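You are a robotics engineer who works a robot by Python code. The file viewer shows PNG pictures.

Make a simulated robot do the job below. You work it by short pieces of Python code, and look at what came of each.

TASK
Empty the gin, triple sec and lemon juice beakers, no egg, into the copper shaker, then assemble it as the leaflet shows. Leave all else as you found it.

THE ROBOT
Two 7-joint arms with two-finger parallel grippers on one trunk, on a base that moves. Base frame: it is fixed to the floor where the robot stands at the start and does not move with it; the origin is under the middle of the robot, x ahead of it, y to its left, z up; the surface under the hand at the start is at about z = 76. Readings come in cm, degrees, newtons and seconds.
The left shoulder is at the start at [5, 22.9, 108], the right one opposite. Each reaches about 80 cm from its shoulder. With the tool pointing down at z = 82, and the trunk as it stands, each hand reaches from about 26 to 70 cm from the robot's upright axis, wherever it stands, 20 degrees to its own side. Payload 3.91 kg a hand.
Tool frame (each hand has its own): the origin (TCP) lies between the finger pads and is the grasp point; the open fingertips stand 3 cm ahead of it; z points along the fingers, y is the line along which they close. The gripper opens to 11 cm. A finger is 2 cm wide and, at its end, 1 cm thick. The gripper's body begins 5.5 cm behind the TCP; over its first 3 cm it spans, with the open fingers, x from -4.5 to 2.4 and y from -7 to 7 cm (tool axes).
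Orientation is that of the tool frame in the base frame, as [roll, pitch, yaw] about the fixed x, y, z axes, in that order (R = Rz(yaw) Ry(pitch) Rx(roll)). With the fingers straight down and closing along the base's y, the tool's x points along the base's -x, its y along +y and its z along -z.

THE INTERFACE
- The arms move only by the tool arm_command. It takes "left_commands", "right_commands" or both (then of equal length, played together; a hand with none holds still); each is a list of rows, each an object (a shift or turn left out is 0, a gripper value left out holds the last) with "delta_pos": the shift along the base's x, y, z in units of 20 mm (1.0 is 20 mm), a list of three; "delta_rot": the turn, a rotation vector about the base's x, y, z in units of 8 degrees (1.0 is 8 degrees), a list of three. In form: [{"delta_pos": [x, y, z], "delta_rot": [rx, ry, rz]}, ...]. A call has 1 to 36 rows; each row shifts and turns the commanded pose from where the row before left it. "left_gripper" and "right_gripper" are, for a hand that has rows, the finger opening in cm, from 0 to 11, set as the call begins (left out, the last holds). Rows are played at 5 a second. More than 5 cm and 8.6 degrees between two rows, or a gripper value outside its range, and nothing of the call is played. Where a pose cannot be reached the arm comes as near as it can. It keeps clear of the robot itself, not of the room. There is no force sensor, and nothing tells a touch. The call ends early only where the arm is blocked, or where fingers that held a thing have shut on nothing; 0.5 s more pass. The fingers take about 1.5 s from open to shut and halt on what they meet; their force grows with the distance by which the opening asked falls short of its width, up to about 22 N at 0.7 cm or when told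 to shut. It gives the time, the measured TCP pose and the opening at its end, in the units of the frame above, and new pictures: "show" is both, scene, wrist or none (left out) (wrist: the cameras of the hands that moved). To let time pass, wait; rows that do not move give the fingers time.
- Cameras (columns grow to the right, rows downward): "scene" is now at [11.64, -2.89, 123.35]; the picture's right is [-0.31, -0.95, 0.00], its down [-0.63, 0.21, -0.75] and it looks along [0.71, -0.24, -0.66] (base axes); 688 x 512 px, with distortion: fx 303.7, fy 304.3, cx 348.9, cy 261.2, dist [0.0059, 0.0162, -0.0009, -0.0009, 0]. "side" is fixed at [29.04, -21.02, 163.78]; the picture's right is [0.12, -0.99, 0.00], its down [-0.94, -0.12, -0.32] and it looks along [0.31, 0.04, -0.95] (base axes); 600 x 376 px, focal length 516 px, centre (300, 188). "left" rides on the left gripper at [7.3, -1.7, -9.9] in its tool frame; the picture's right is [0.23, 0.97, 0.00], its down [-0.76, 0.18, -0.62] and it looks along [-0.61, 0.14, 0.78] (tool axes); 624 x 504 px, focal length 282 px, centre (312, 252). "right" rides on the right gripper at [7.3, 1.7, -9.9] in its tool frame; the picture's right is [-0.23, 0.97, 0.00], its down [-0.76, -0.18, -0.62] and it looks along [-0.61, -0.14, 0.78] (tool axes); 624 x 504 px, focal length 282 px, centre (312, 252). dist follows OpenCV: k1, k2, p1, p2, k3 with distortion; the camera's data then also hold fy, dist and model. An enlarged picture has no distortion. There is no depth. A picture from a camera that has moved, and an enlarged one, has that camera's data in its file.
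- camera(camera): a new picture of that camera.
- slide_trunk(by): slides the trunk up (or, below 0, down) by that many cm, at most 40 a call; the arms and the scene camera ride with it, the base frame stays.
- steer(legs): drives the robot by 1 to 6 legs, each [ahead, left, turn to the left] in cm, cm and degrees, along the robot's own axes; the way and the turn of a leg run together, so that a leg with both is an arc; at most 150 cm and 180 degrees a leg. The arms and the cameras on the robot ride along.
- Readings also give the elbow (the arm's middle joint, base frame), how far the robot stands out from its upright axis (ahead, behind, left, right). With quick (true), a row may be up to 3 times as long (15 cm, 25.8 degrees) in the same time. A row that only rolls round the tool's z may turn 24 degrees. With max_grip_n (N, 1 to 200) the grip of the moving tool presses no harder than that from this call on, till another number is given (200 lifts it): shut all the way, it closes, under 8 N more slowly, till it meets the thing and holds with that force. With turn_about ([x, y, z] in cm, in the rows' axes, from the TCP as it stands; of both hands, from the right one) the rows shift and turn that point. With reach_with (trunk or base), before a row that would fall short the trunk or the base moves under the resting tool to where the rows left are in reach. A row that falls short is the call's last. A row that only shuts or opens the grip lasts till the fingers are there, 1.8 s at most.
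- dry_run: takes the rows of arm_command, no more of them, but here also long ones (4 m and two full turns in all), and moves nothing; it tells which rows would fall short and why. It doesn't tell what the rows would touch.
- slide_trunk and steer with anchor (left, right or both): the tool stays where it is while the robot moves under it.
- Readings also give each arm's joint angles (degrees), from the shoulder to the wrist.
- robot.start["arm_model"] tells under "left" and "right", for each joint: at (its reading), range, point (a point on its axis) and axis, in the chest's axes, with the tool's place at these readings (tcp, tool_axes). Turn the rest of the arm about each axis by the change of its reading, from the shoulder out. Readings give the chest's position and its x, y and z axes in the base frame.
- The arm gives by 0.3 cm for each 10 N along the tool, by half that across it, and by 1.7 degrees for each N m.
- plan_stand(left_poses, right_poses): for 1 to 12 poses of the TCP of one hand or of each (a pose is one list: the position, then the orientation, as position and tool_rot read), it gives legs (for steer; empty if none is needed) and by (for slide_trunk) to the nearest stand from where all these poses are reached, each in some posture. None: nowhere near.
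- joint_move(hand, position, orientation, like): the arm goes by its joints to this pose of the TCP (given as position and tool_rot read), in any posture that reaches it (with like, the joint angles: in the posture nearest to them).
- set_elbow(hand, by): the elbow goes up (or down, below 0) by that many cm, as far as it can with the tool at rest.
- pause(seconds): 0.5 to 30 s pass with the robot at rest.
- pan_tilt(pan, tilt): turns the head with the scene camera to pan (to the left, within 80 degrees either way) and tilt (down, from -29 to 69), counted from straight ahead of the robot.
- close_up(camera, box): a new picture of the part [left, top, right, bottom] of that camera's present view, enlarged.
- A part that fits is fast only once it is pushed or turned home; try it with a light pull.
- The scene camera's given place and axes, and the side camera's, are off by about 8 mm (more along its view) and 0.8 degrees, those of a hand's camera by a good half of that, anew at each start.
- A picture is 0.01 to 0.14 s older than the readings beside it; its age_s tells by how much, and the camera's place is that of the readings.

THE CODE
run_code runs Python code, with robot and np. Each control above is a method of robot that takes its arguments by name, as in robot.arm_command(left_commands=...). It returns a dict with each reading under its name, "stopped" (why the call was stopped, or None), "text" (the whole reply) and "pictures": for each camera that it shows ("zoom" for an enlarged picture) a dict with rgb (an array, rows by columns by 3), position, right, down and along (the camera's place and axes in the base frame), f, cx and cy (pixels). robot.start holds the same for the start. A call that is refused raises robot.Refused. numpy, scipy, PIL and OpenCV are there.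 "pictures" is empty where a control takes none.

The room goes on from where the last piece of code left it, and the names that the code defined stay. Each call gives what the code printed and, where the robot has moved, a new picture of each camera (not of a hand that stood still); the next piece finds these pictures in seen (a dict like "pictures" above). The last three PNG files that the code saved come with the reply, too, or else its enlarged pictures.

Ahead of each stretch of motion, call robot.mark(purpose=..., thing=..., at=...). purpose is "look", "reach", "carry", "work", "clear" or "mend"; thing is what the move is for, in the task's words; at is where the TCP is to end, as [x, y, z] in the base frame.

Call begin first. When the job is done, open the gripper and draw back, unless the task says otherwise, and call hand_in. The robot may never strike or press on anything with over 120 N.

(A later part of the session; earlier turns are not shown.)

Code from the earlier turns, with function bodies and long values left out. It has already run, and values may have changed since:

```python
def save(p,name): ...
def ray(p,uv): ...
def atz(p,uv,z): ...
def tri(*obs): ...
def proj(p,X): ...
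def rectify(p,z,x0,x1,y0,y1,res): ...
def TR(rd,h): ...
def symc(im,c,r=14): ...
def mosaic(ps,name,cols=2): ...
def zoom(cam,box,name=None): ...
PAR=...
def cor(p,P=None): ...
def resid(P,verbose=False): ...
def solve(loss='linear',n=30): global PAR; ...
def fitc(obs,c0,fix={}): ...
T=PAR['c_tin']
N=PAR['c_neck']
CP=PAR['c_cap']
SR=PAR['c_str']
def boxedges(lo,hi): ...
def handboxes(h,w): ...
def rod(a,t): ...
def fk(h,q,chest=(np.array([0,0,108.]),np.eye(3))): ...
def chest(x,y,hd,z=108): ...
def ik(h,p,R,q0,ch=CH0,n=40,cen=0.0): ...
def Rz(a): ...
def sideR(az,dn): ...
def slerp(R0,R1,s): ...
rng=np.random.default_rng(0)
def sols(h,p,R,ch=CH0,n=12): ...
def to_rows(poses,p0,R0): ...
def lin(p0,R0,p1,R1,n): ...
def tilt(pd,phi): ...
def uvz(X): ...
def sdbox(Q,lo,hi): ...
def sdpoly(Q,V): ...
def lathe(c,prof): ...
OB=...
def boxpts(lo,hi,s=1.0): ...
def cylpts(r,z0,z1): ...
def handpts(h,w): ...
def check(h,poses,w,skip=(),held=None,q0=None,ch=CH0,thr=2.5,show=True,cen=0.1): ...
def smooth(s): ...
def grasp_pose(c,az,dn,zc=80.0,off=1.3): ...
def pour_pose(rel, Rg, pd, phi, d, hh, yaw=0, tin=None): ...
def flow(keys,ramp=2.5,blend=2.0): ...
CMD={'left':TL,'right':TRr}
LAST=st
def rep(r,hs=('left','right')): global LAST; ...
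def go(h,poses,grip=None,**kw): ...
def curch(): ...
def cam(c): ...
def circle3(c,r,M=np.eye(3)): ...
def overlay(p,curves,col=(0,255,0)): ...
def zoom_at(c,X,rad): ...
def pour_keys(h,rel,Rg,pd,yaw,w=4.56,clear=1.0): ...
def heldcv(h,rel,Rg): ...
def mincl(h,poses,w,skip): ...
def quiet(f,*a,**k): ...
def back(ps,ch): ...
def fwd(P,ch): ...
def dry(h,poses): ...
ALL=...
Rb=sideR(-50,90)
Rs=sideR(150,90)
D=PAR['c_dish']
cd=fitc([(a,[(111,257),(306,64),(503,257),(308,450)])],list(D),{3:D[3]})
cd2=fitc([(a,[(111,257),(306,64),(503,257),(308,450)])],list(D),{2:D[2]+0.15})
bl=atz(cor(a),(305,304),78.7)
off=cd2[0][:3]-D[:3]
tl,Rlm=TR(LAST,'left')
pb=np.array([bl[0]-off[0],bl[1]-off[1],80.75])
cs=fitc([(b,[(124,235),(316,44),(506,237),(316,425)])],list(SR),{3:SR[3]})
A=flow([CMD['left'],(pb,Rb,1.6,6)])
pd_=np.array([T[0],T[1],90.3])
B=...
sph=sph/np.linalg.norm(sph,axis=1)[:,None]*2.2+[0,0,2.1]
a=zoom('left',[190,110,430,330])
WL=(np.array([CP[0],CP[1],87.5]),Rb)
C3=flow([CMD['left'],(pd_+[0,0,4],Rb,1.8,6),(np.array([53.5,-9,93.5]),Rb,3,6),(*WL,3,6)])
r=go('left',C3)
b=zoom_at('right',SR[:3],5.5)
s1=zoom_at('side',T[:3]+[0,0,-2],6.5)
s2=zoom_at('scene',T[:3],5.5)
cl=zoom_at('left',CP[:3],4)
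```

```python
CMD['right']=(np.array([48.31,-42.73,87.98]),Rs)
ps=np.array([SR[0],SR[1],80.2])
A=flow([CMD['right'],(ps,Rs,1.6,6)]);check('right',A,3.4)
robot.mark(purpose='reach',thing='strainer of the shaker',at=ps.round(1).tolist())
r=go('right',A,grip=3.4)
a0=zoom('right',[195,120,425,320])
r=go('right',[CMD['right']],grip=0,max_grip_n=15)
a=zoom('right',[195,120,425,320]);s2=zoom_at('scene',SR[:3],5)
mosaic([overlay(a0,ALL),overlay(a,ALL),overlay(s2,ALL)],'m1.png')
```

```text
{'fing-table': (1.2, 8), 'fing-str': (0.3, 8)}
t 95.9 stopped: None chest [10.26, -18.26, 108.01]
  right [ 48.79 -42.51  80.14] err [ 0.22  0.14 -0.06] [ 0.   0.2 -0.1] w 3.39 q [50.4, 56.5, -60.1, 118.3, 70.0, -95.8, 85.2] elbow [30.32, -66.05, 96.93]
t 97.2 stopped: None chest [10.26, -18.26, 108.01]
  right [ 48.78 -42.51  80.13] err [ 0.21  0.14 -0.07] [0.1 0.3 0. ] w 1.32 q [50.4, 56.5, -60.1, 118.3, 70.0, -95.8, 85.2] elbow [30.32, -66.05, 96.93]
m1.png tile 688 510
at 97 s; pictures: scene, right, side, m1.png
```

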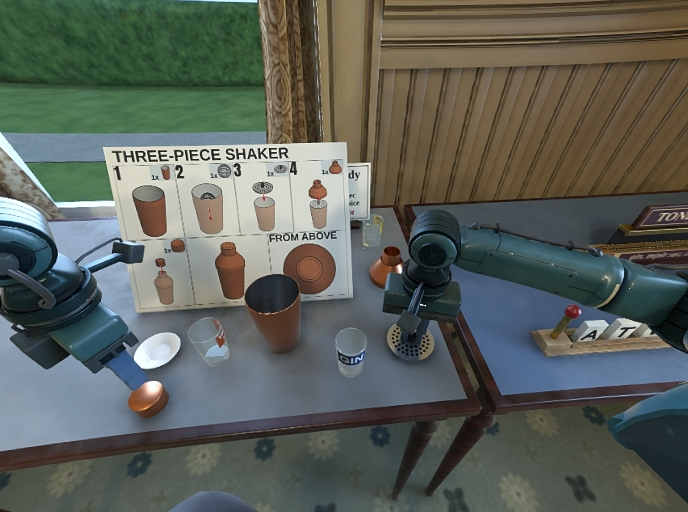

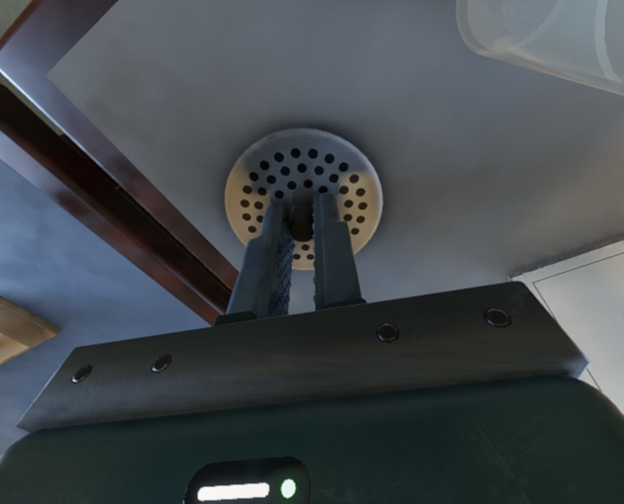

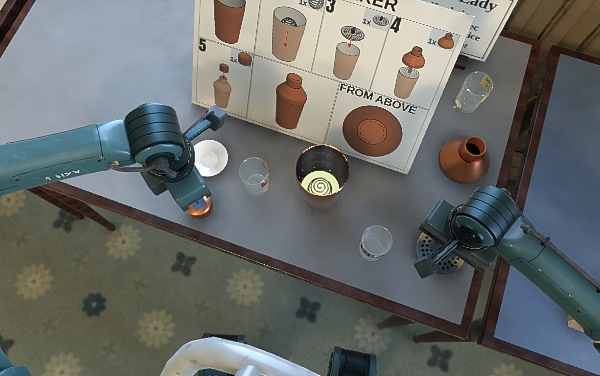

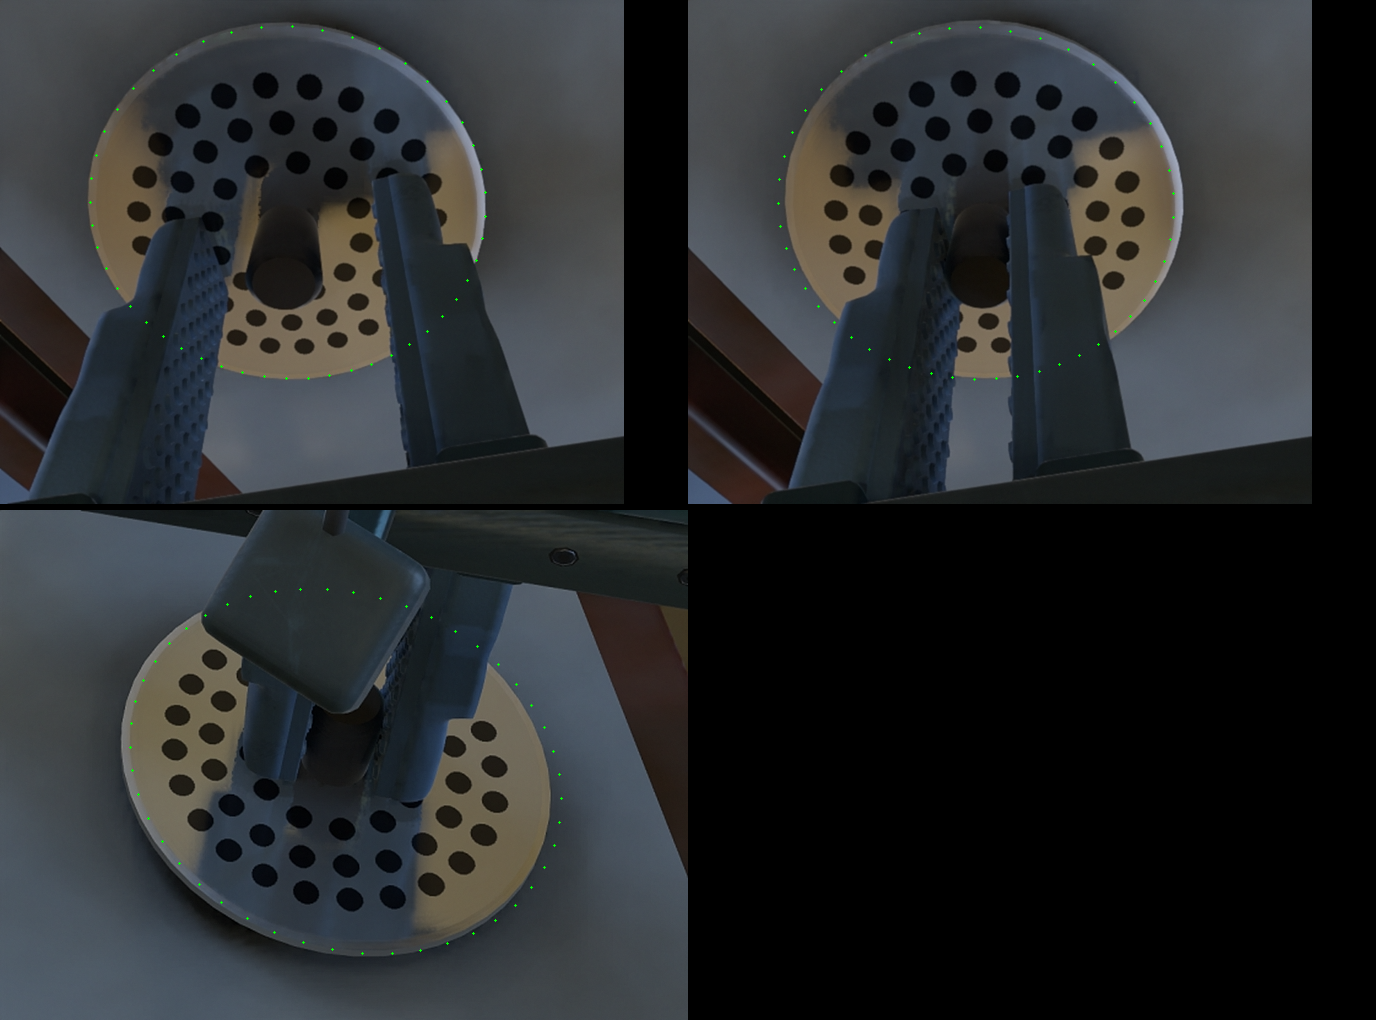

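```python
c=fitc([(s2,[(121,232),(370,446),(551,287),(200,378),(490,412)])],list(SR),{2:76.85,3:4.17});print(c)
cH=fitc([(a,[(97,200),(292,20),(495,200),(300,377)])],list(SR),{3:4.17});print(cH,cH[0][:3]-TR(LAST,'right')[0])
rels=ps-np.array([c[0][0],c[0][1],76.0])
ph=np.array([T[0],T[1],88.5+1.3])+rels
B=flow([CMD['right'],(ps+[0,-0.3,9.5],Rs,2.4,6),(np.array([53,-33,95]),Rs,3,6),(ph+[0,0,0.8],Rs,2.6,6),(ph,Rs,1,6)])
hs=np.vstack([circle3([0,0,z],4.17) for z in(3.3,4.2)])
check('right',B,1.3,skip=['str'],held=hs);dry('right',B)
robot.mark(purpose='carry',thing='strainer of the shaker',at=(ph-[0,0,2]).round(1).tolist())
r=go('right',B)
a=zoom('right',[195,100,425,300]);s1=zoom_at('side',T[:3]+[0,0,1],5.5);s2=zoom_at('scene',T[:3]+[0,0,1],5)
tl=zoom('left',[470,0,624,120])
mosaic([overlay(x,ALL[:1]) for x in(a,s1,s2)],'m1.png')
```

```text
(array([ 48.63, -42.52,  76.85,   4.17]), array([ 0.03,  0.03, -0.04, -0.07,  0.03]))
(array([ 48.59, -42.44,  76.94,   4.17]), array([-0.01,  0.01, -0.01,  0.01])) [-0.19  0.07 -3.19]
{'fing-table': (1.4, 0), 'held-table': (0.2, 0), 'held-tin': (1.3, 17)}
dry: every row is in reach
t 101.1 stopped: None chest [10.27, -18.12, 108.03]
  right [ 56.34 -20.95  93.94] err [ 0.06  0.07 -0.06] [0.1 0.3 0. ] w 1.32 q [89.1, 17.2, -79.9, 89.4, 89.3, -99.8, 102.2] elbow [45.59, -48.73, 107.65]
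m1.png tile 688 510
at 101 s; pictures: scene, right, side, m1.png
```

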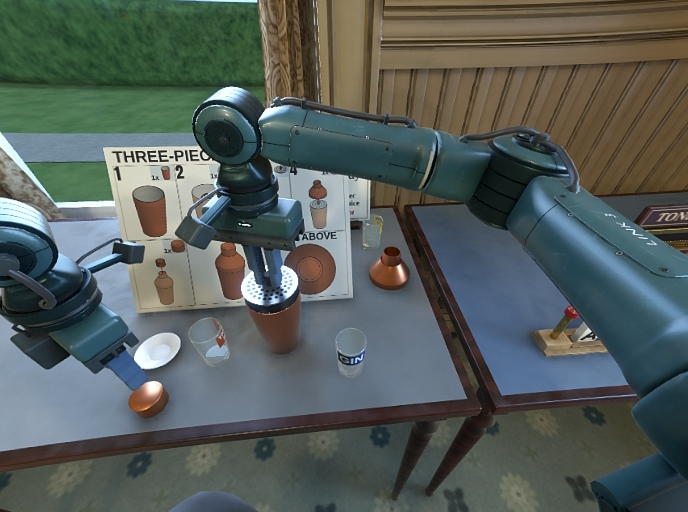

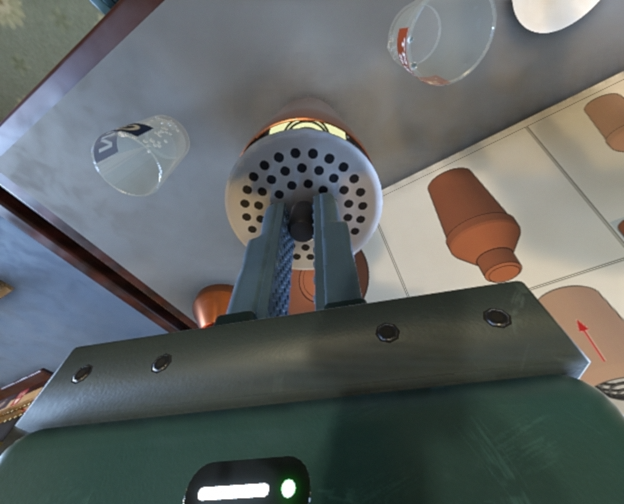

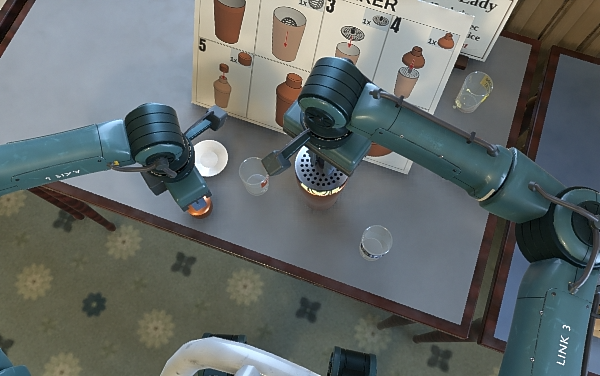

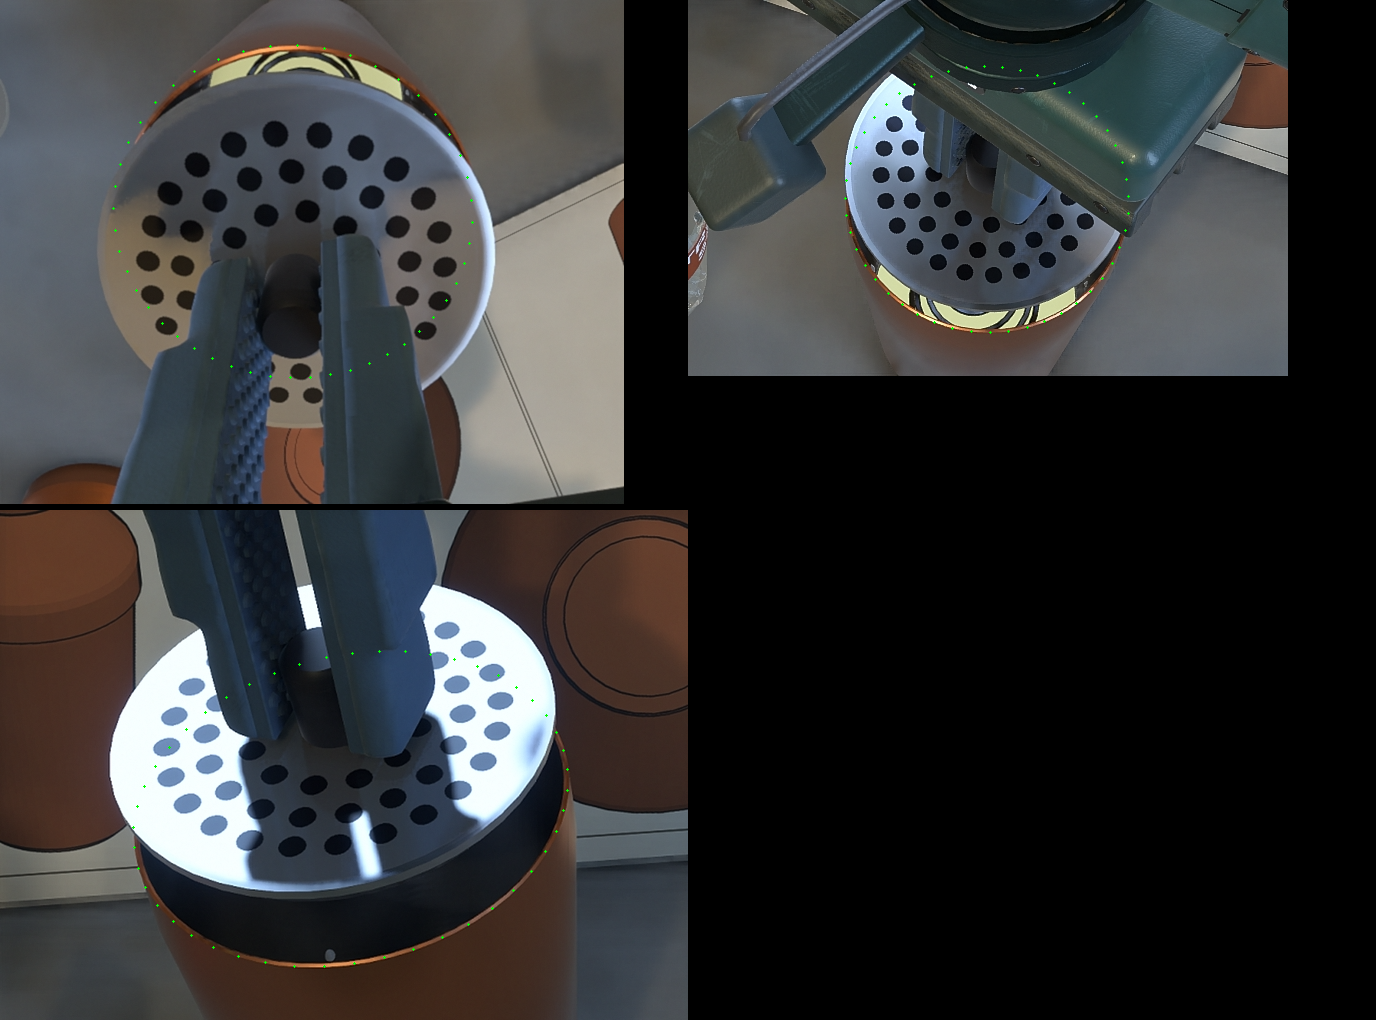

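```python
oS=[(a,[(97,250),(292,71),(495,250),(300,428)]),(s1,[(158,170),(302,310),(430,238),(203,76)]),(s2,[(110,252),(290,382),(555,195),(433,75),(207,117)])]
oT=[(a,[(285,47),(136,143),(467,163)]),(s1,[(302,333),(161,232),(436,235)]),(s2,[(310,457),(570,270),(134,330)])]
print(fitc(oS,[T[0],T[1],90.7,4.17]));print(fitc(oT,list(T),{3:4.19}))
for x,y in zip(oS,oT):
    cs_=fitc([x],[T[0],T[1],90.7,4.17],{2:90.7,3:4.17})[0];ct_=fitc([y],list(T),{2:88.49,3:4.19})[0];print(x[0]['cam'],cs_,ct_,(ct_-cs_)[:2].round(2))
```

```text
(array([ 56.42, -20.88,  90.45,   4.19]), array([-0.02,  0.06,  0.08,  0.04, -0.03,  0.02, -0.01, -0.06, -0.01, -0.03, -0.02,  0.02, -0.04]))
(array([ 56.43, -20.88,  88.33,   4.19]), array([-0.  , -0.05,  0.04,  0.06,  0.05,  0.02, -0.03,  0.06,  0.  ]))
right [ 56.35 -20.73  90.7    4.17] [ 56.45 -20.83  88.49   4.19] [ 0.1 -0.1]
side [ 56.3  -20.89  90.7    4.17] [ 56.32 -20.87  88.49   4.19] [0.02 0.02]
scene [ 56.16 -20.9   90.7    4.17] [ 56.32 -20.92  88.49   4.19] [ 0.16 -0.02]
at 101 s; pictures: none, as the robot has not moved
```

```python
pc=ph+[0.06,-0.02,0]
Dn=flow([CMD['right'],(pc-[0,0,0.9],Rs,0.7,6),(pc-[0,0,2.55],Rs,0.35,6)],ramp=1.5)
robot.mark(purpose='work',thing='press strainer into the copper shaker',at=(pc-[0,0,2.0]).round(1).tolist())
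r=go('right',Dn)
a=zoom('right',[195,100,425,300]);s1=zoom_at('side',T[:3]+[0,0,1],5.5);s2=zoom_at('scene',T[:3]+[0,0,1],5);s3=zoom_at('scene',T[:3]-[0,0,6],10)
mosaic([overlay(x,ALL[:1]) for x in(a,s1)]+[s2,s3],'m1.png')
```

```text
t 103.0 stopped: None chest [10.22, -18.12, 108.05]
  right [ 56.43 -21.    92.05] err [0.09 0.04 0.6 ] [ 0.2  0.2 -0. ] w 1.32 q [87.1, 17.6, -80.9, 89.9, 87.3, -98.0, 102.0] elbow [45.58, -48.99, 106.72]
m1.png tile 688 510
at 103 s; pictures: scene, right, side, m1.png
```

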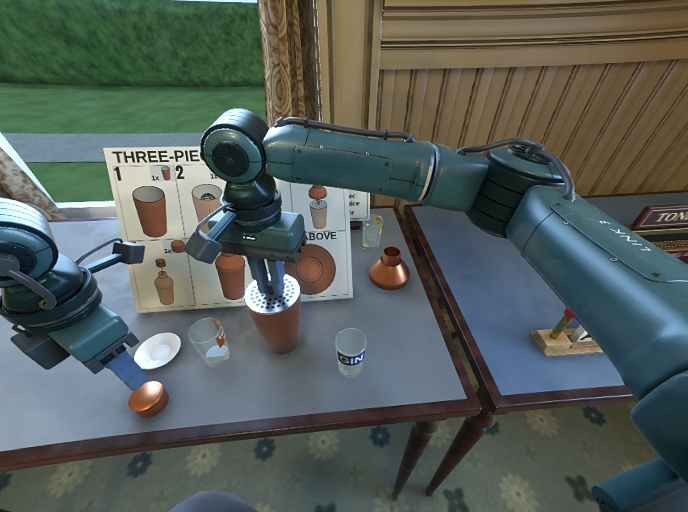

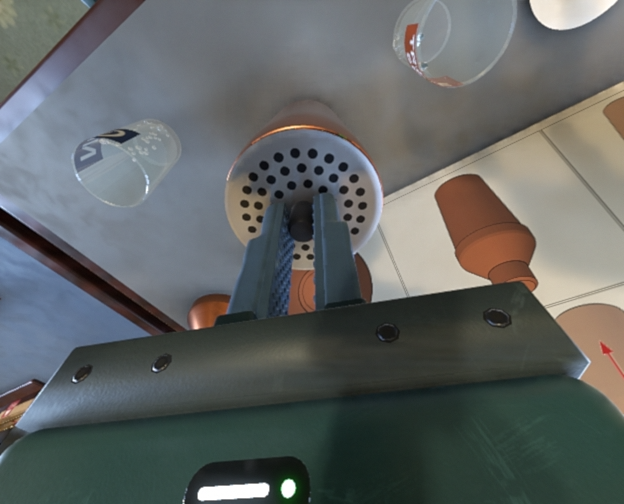

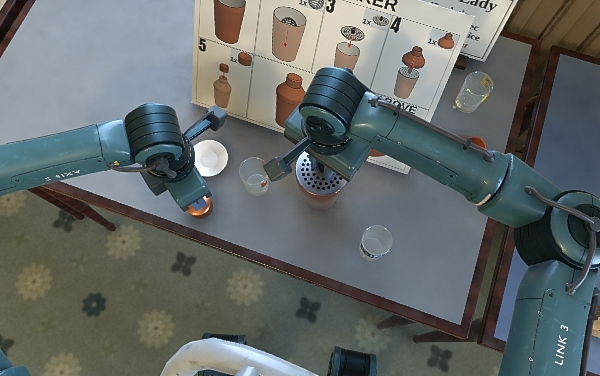

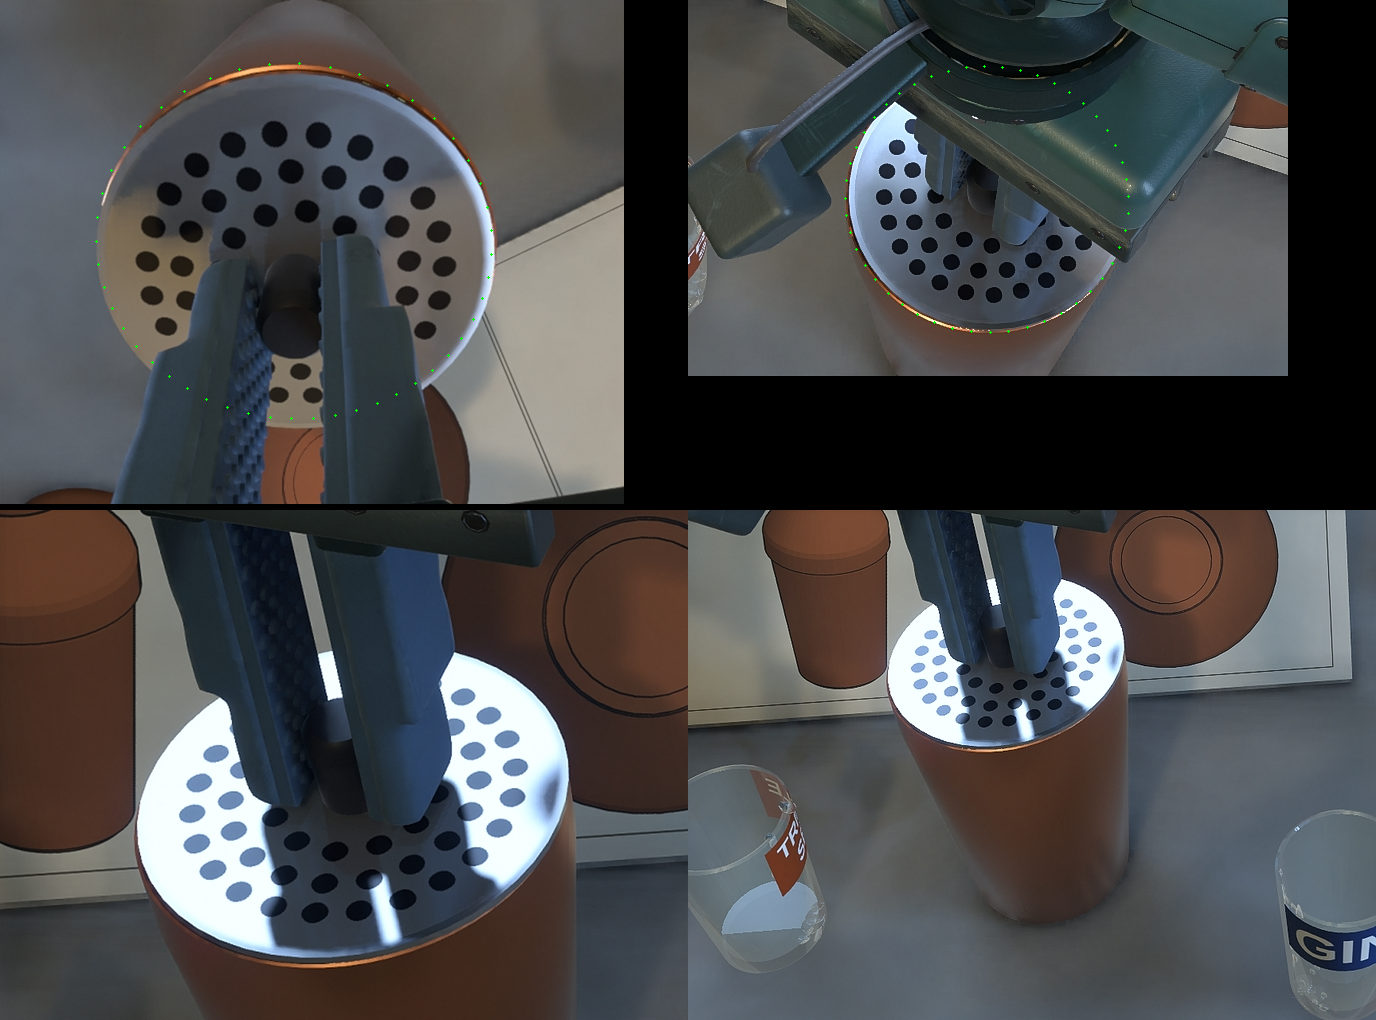

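```python
ref=zoom('scene',[235,255,315,360])
U=flow([CMD['right'],(pc-[0,0,1.5],Rs,0.4,6)],ramp=1.5)
robot.mark(purpose='work',thing='light pull on the strainer',at=U[-1][0].round(1).tolist())
r=go('right',U)
now=zoom('scene',[235,255,315,360]);a=zoom('right',[195,100,425,300]);s2=zoom_at('scene',T[:3]+[0,0,1],5)
mosaic([ref,now,a,overlay(s2,ALL[:1])],'m1.png')
```

```text
t 104.4 stopped: None chest [10.28, -18.11, 108.06]
  right [ 56.58 -20.99  92.54] err [0.24 0.05 0.04] [-0.   0.4  0. ] w 1.32 q [88.3, 17.4, -81.6, 89.4, 88.5, -97.8, 101.8] elbow [45.57, -48.58, 107.53]
m1.png tile 688 510
at 104 s; pictures: scene, right, side, m1.png
```

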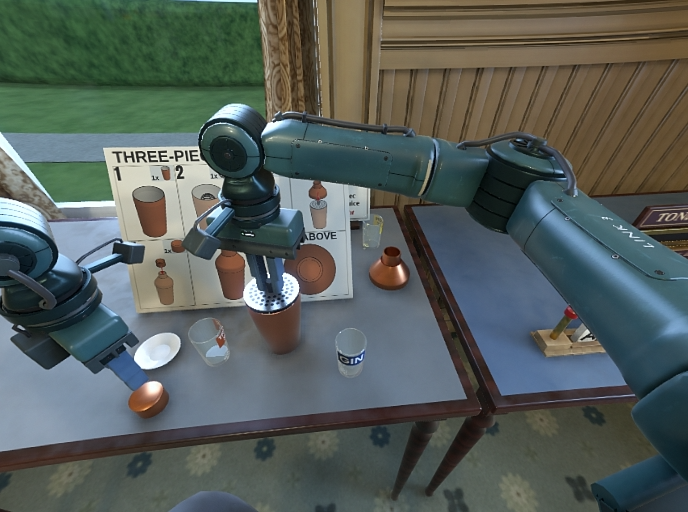

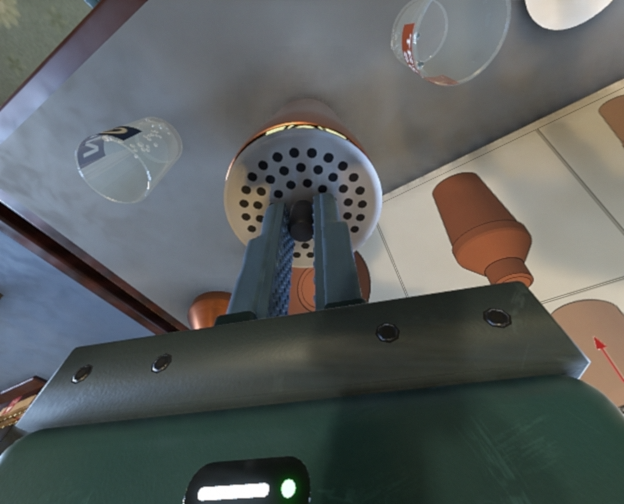

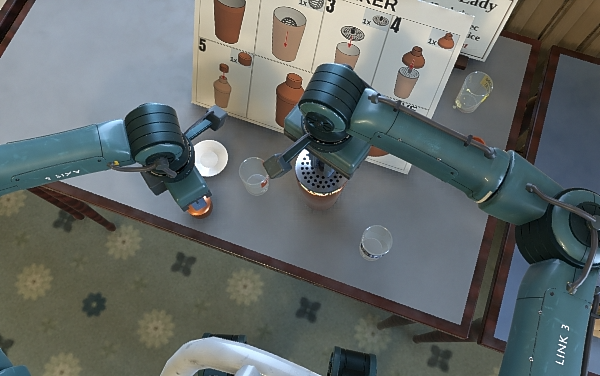

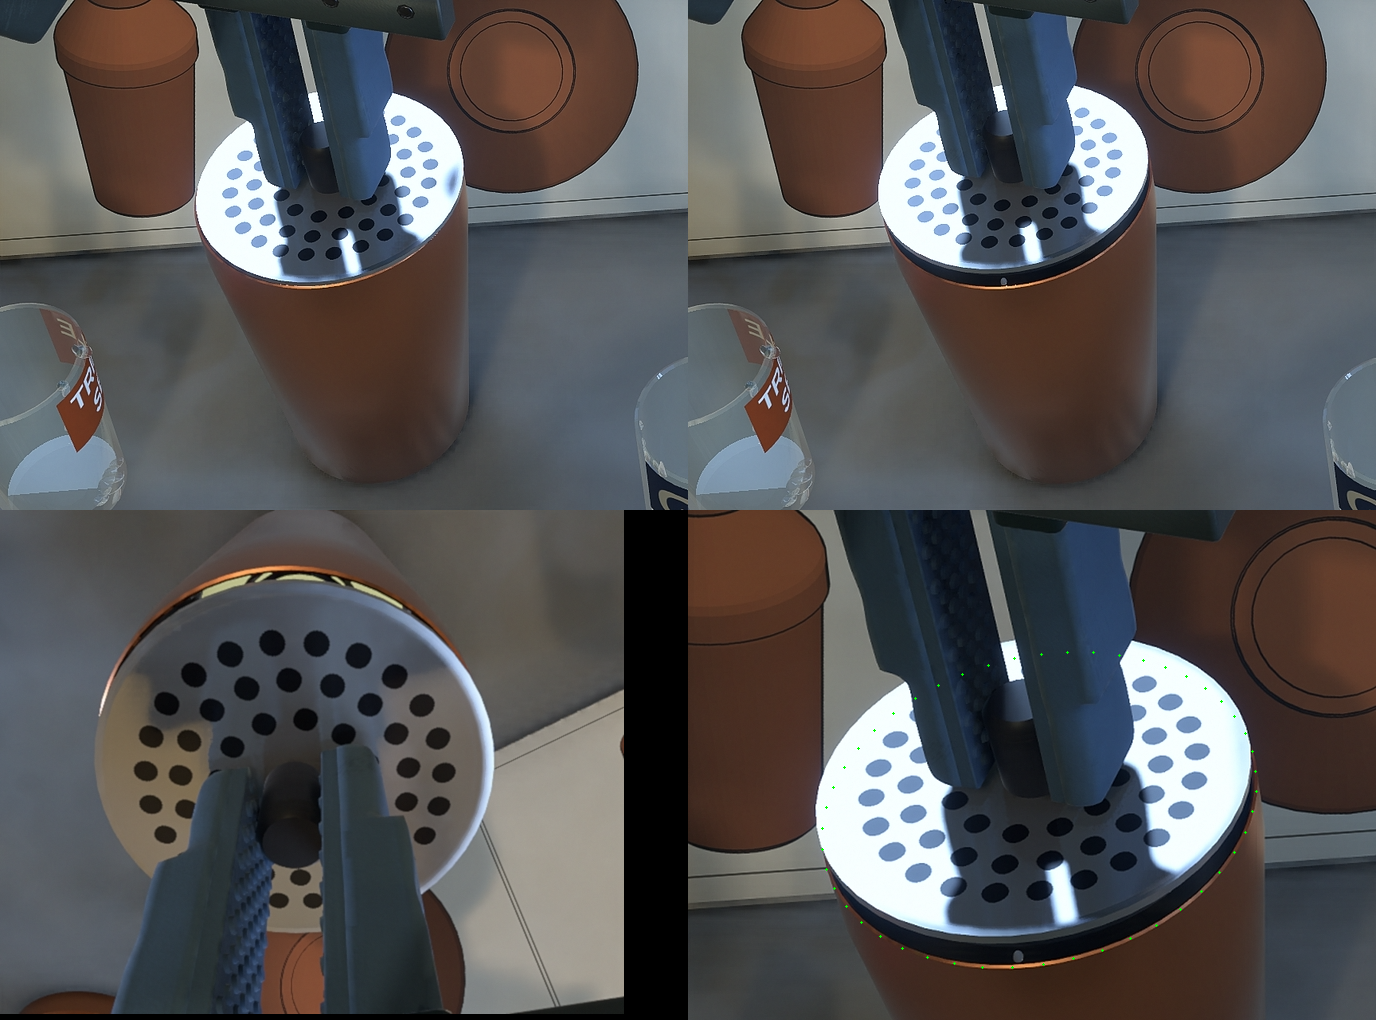

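```python
pc2=pc+[-0.08,0.0,0]
Dn=flow([CMD['right'],(pc2+[0,0,0.6],Rs,1.0,6)],ramp=1.5)
Dn+=flow([Dn[-1],(pc2-[0,0,1.0],Rs,0.8,6),(pc2-[0,0,3.3],Rs,0.4,6)],ramp=1.5)
robot.mark(purpose='work',thing='press strainer into the copper shaker',at=(pc2-[0,0,2.0]).round(1).tolist())
r=go('right',Dn)
now=zoom('scene',[235,255,315,360]);a=zoom('right',[195,100,425,300]);s2=zoom_at('scene',T[:3]+[0,0,1],5)
mosaic([ref,now,a,overlay(s2,ALL[:1])],'m1.png')
```

```text
t 107.7 stopped: None chest [10.16, -18.27, 108.04]
  right [ 56.39 -20.91  91.83] err [0.13 0.13 1.13] [ 0.3 -0.1 -0.2] w 1.33 q [87.0, 17.7, -81.6, 90.1, 87.1, -97.3, 102.1] elbow [45.54, -48.62, 106.94]
m1.png tile 688 510
at 108 s; pictures: scene, right, side, m1.png
```

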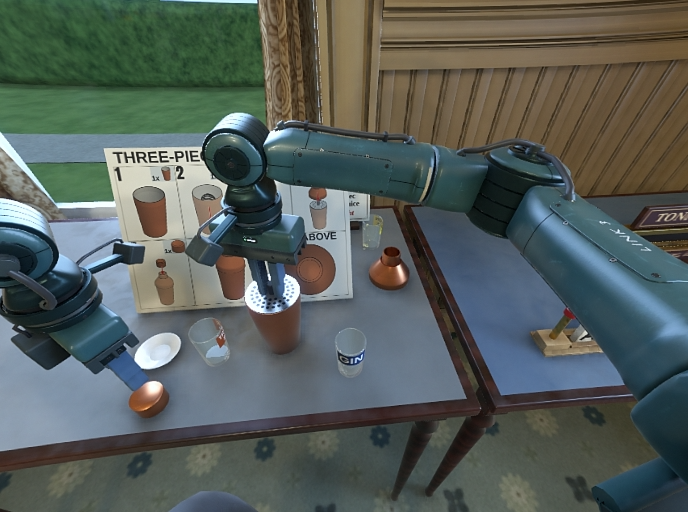

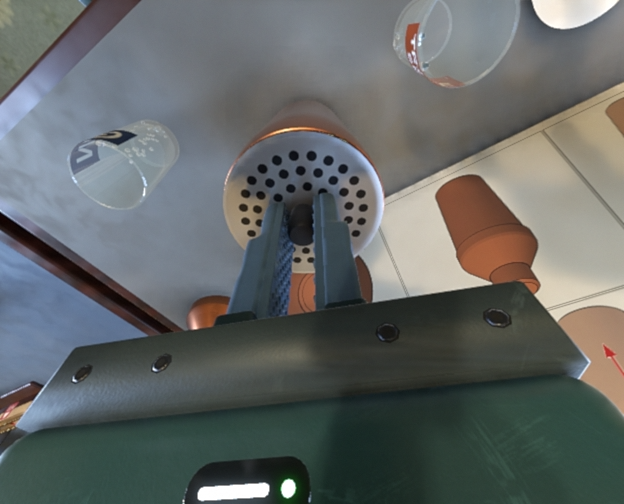

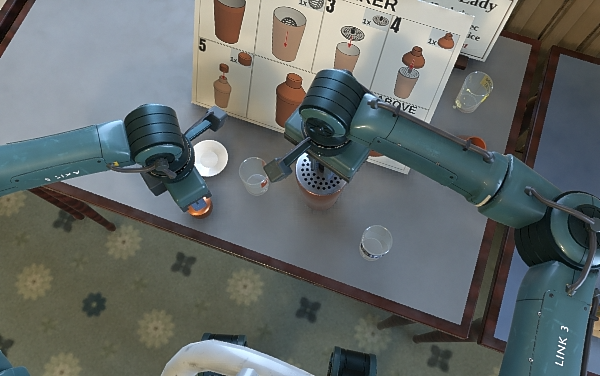

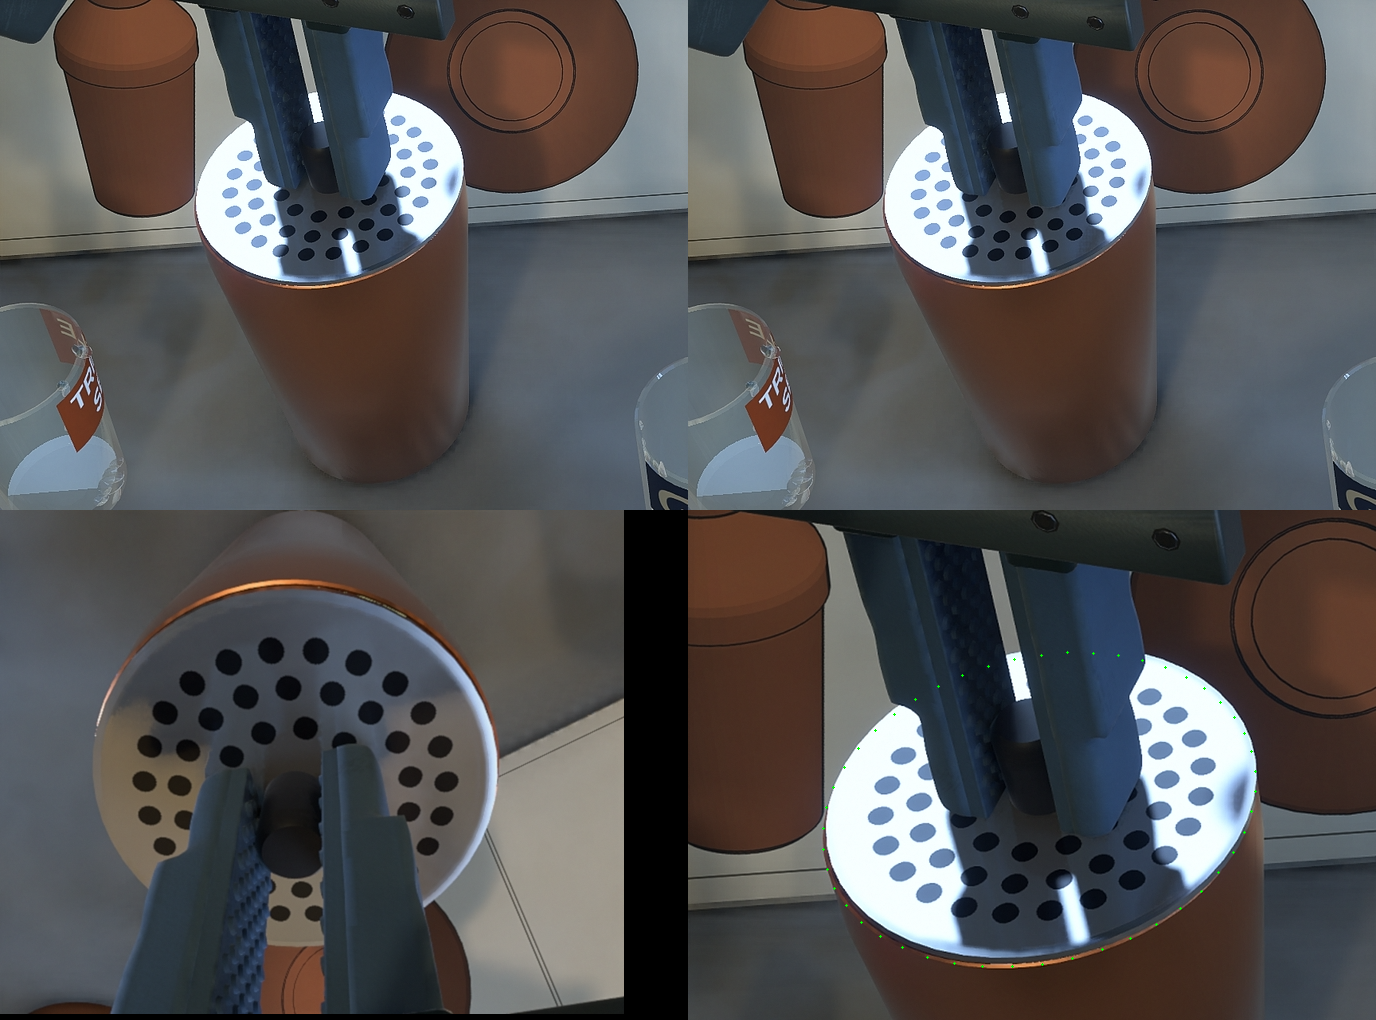

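```python
p_=CMD['right'][0]
up=[(p_+[0,0,0.7],Rs),(p_+[0,0,1.15],Rs),(p_+[0,0,1.2],Rs),(p_+[0,0,1.4],Rs)]
up+=flow([up[-1],(p_+[0.3,-0.8,5.0],Rs,1.8,6)],ramp=1.5)
pn=np.array([N[0],N[1],83.95])
A=flow([up[-1],(np.array([58.5,-36,94.5]),Rs,3,6),(pn+[-0.3,0,5.5],Rs,3,6),(pn,Rs,1.4,6)])
OB['str']=lathe(T,[(4.17,88.5),(4.17,88.7),(.66,88.7),(.66,90.7)])
check('right',A,6.2,thr=3.5);dry('right',up+A)
robot.mark(purpose='clear',thing='strainer of the shaker',at=up[-1][0].round(1).tolist())
r=go('right',up,grip=6.2)
robot.mark(purpose='reach',thing='top of the copper shaker',at=pn.round(1).tolist())
r=go('right',A)
DM=[circle3(N[:3],1.8),circle3([N[0],N[1],77.33],4.5),circle3([N[0],N[1],80.8],2.26)]
a=zoom('right',[195,100,425,300]);s1=zoom_at('side',T[:3]+[0,0,1],5.5);s2=zoom_at('scene',T[:3]+[0,0,1],5);s3=zoom_at('scene',N[:3]-[0,0,3],6)
mosaic([overlay(a,DM),overlay(s1,ALL[:1]),overlay(s2,ALL[:1]),overlay(s3,DM)],'m1.png')
```

```text
{'fing-dome': (0.8, 16), 'fing-str': (2.0, 1), 'fing-leaf': (3.0, 9), 'body-leaf': (3.1, 16)}
dry: every row is in reach
t 109.9 stopped: None chest [10.25, -18.2, 108.1]
  right [ 56.72 -21.59  95.77] err [0.16 0.25 0.07] [ 0.1 -0.3 -0.3] w 6.16 q [90.5, 18.0, -78.6, 89.3, 90.1, -101.4, 101.5] elbow [45.43, -49.09, 108.72]
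t 113.7 stopped: None chest [10.26, -18.19, 107.82]
  right [ 65.69 -45.84  83.98] err [-0.01  0.09  0.03] [ 0.1 -0.2 -0.3] w 6.16 q [79.7, 41.8, -82.1, 74.8, 82.3, -88.7, 62.7] elbow [39.3, -60.3, 103.81]
m1.png tile 688 510
at 114 s; pictures: scene, right, side, m1.png
```

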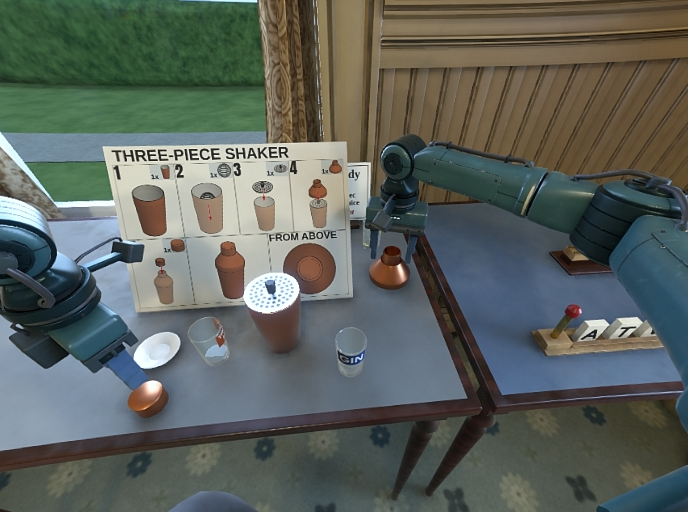

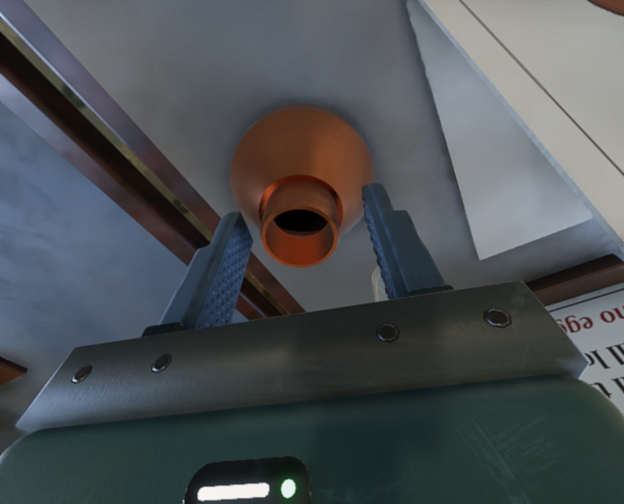

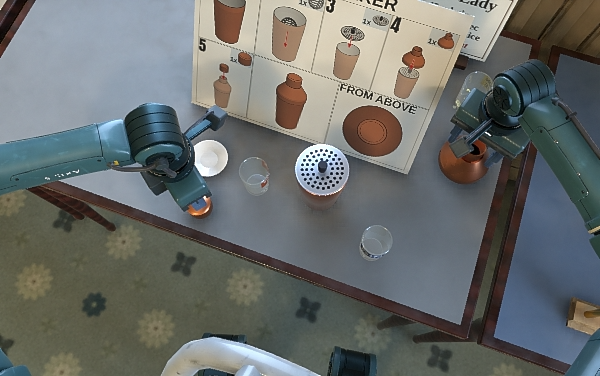

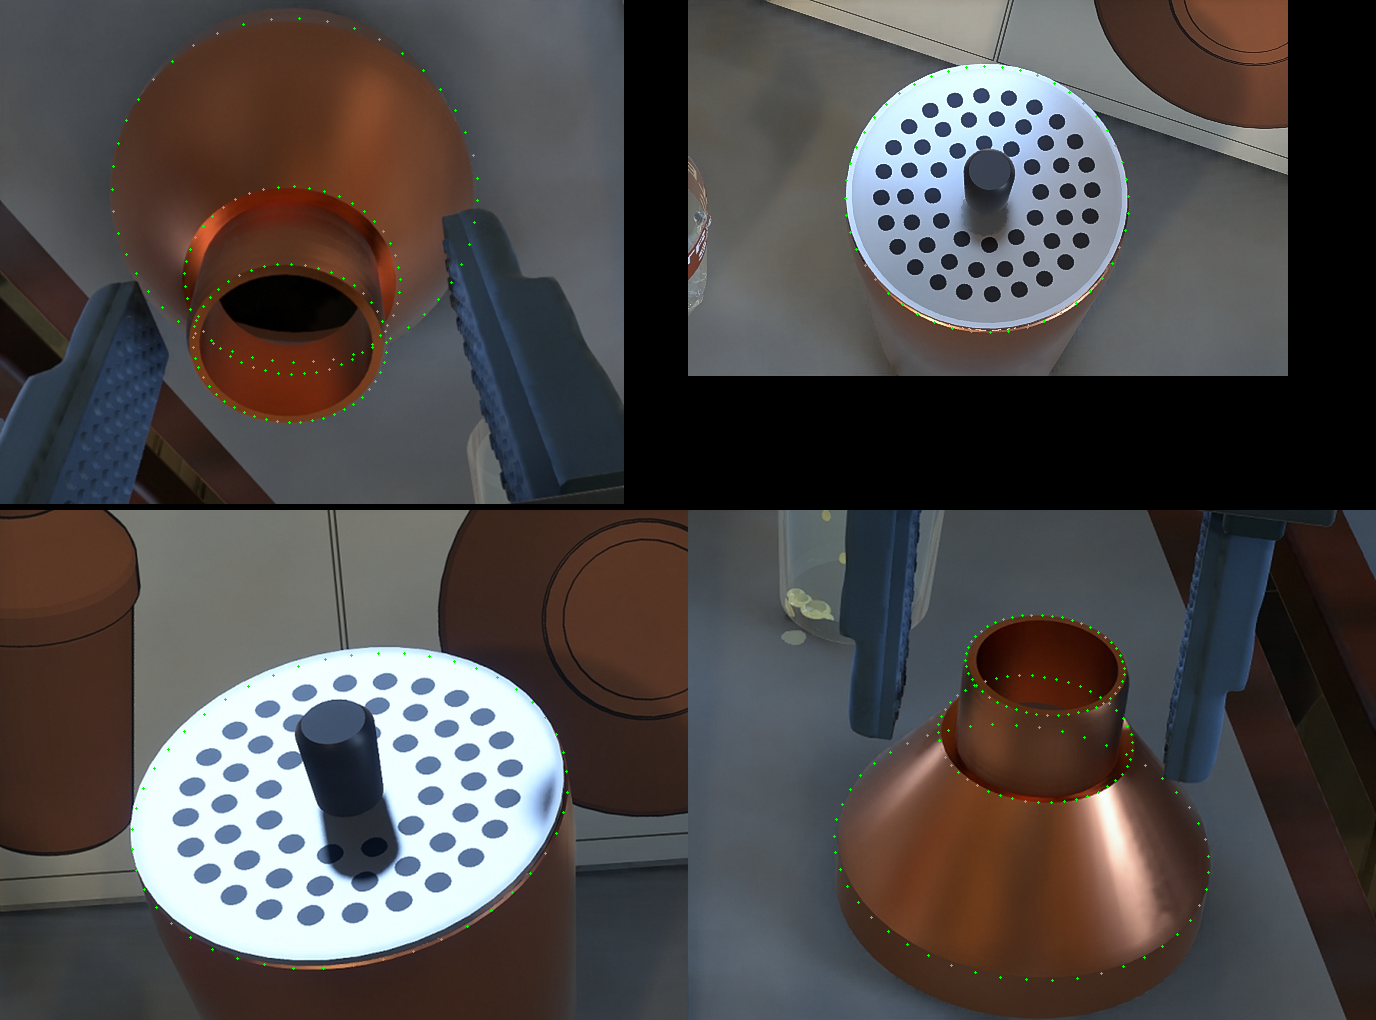

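```python
r=go('right',[CMD['right']],grip=0,max_grip_n=200)
hd=np.vstack([circle3([0,0,83.95-z],rr) for rr,z in[(4.52,76),(4.52,77.35),(3.4,79),(2.26,80.8)]])
ph=np.array([T[0]-0.05,T[1]-0.1,83.95+(89.6-76)])
B=flow([CMD['right'],(pn+[0,0,4],Rs,2,6),(np.array([59,-40,97.5]),Rs,3,6),(np.array([57,-30,100.5]),Rs,3,6),(np.array([ph[0],ph[1],100.6]),Rs,2.4,6),(ph,Rs,0.9,6)])
check('right',B,3.6,skip=['dome'],held=hd,thr=3.5);dry('right',B)
assert 3.2<LAST['right_grip_width']<3.8
robot.mark(purpose='carry',thing='top of the copper shaker',at=(ph-[0,0,2.2]).round(1).tolist())
r=go('right',B)
t=TR(LAST,'right')[0]
DM=[circle3([T[0],T[1],z+13.6],rr) for rr,z in[(4.52,76),(2.26,80.8),(1.8,83)]]
a=zoom('right',[195,80,425,280]);s1=zoom_at('side',T[:3]+[0,0,1],6);s2=zoom_at('scene',T[:3]+[0,0,3],6)
mosaic([overlay(x,DM) for x in(a,s1,s2)],'m1.png')
```

```text
t 114.5 stopped: None chest [10.26, -18.19, 107.82]
  right [ 65.68 -45.86  83.99] err [-0.02  0.07  0.04] [ 0.  -0.1 -0.3] w 3.68 q [79.7, 41.8, -82.1, 74.8, 82.2, -88.8, 62.7] elbow [39.3, -60.3, 103.81]
{'body-leaf': (3.1, 0), 'held-table': (0.1, 0), 'held-tin': (1.1, 20), 'held-str': (0.9, 20), 'held-leaf': (2.4, 5)}
dry: every row is in reach
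t 119.0 stopped: None chest [10.24, -18.32, 107.95]
  right [ 56.56 -21.1   97.61] err [ 0.27 -0.11  0.06] [ 0.   0.2 -0.3] w 3.69 q [96.3, 17.1, -82.7, 87.6, 95.9, -99.3, 101.5] elbow [45.36, -48.47, 111.53]
m1.png tile 688 510
at 119 s; pictures: scene, right, side, m1.png
```

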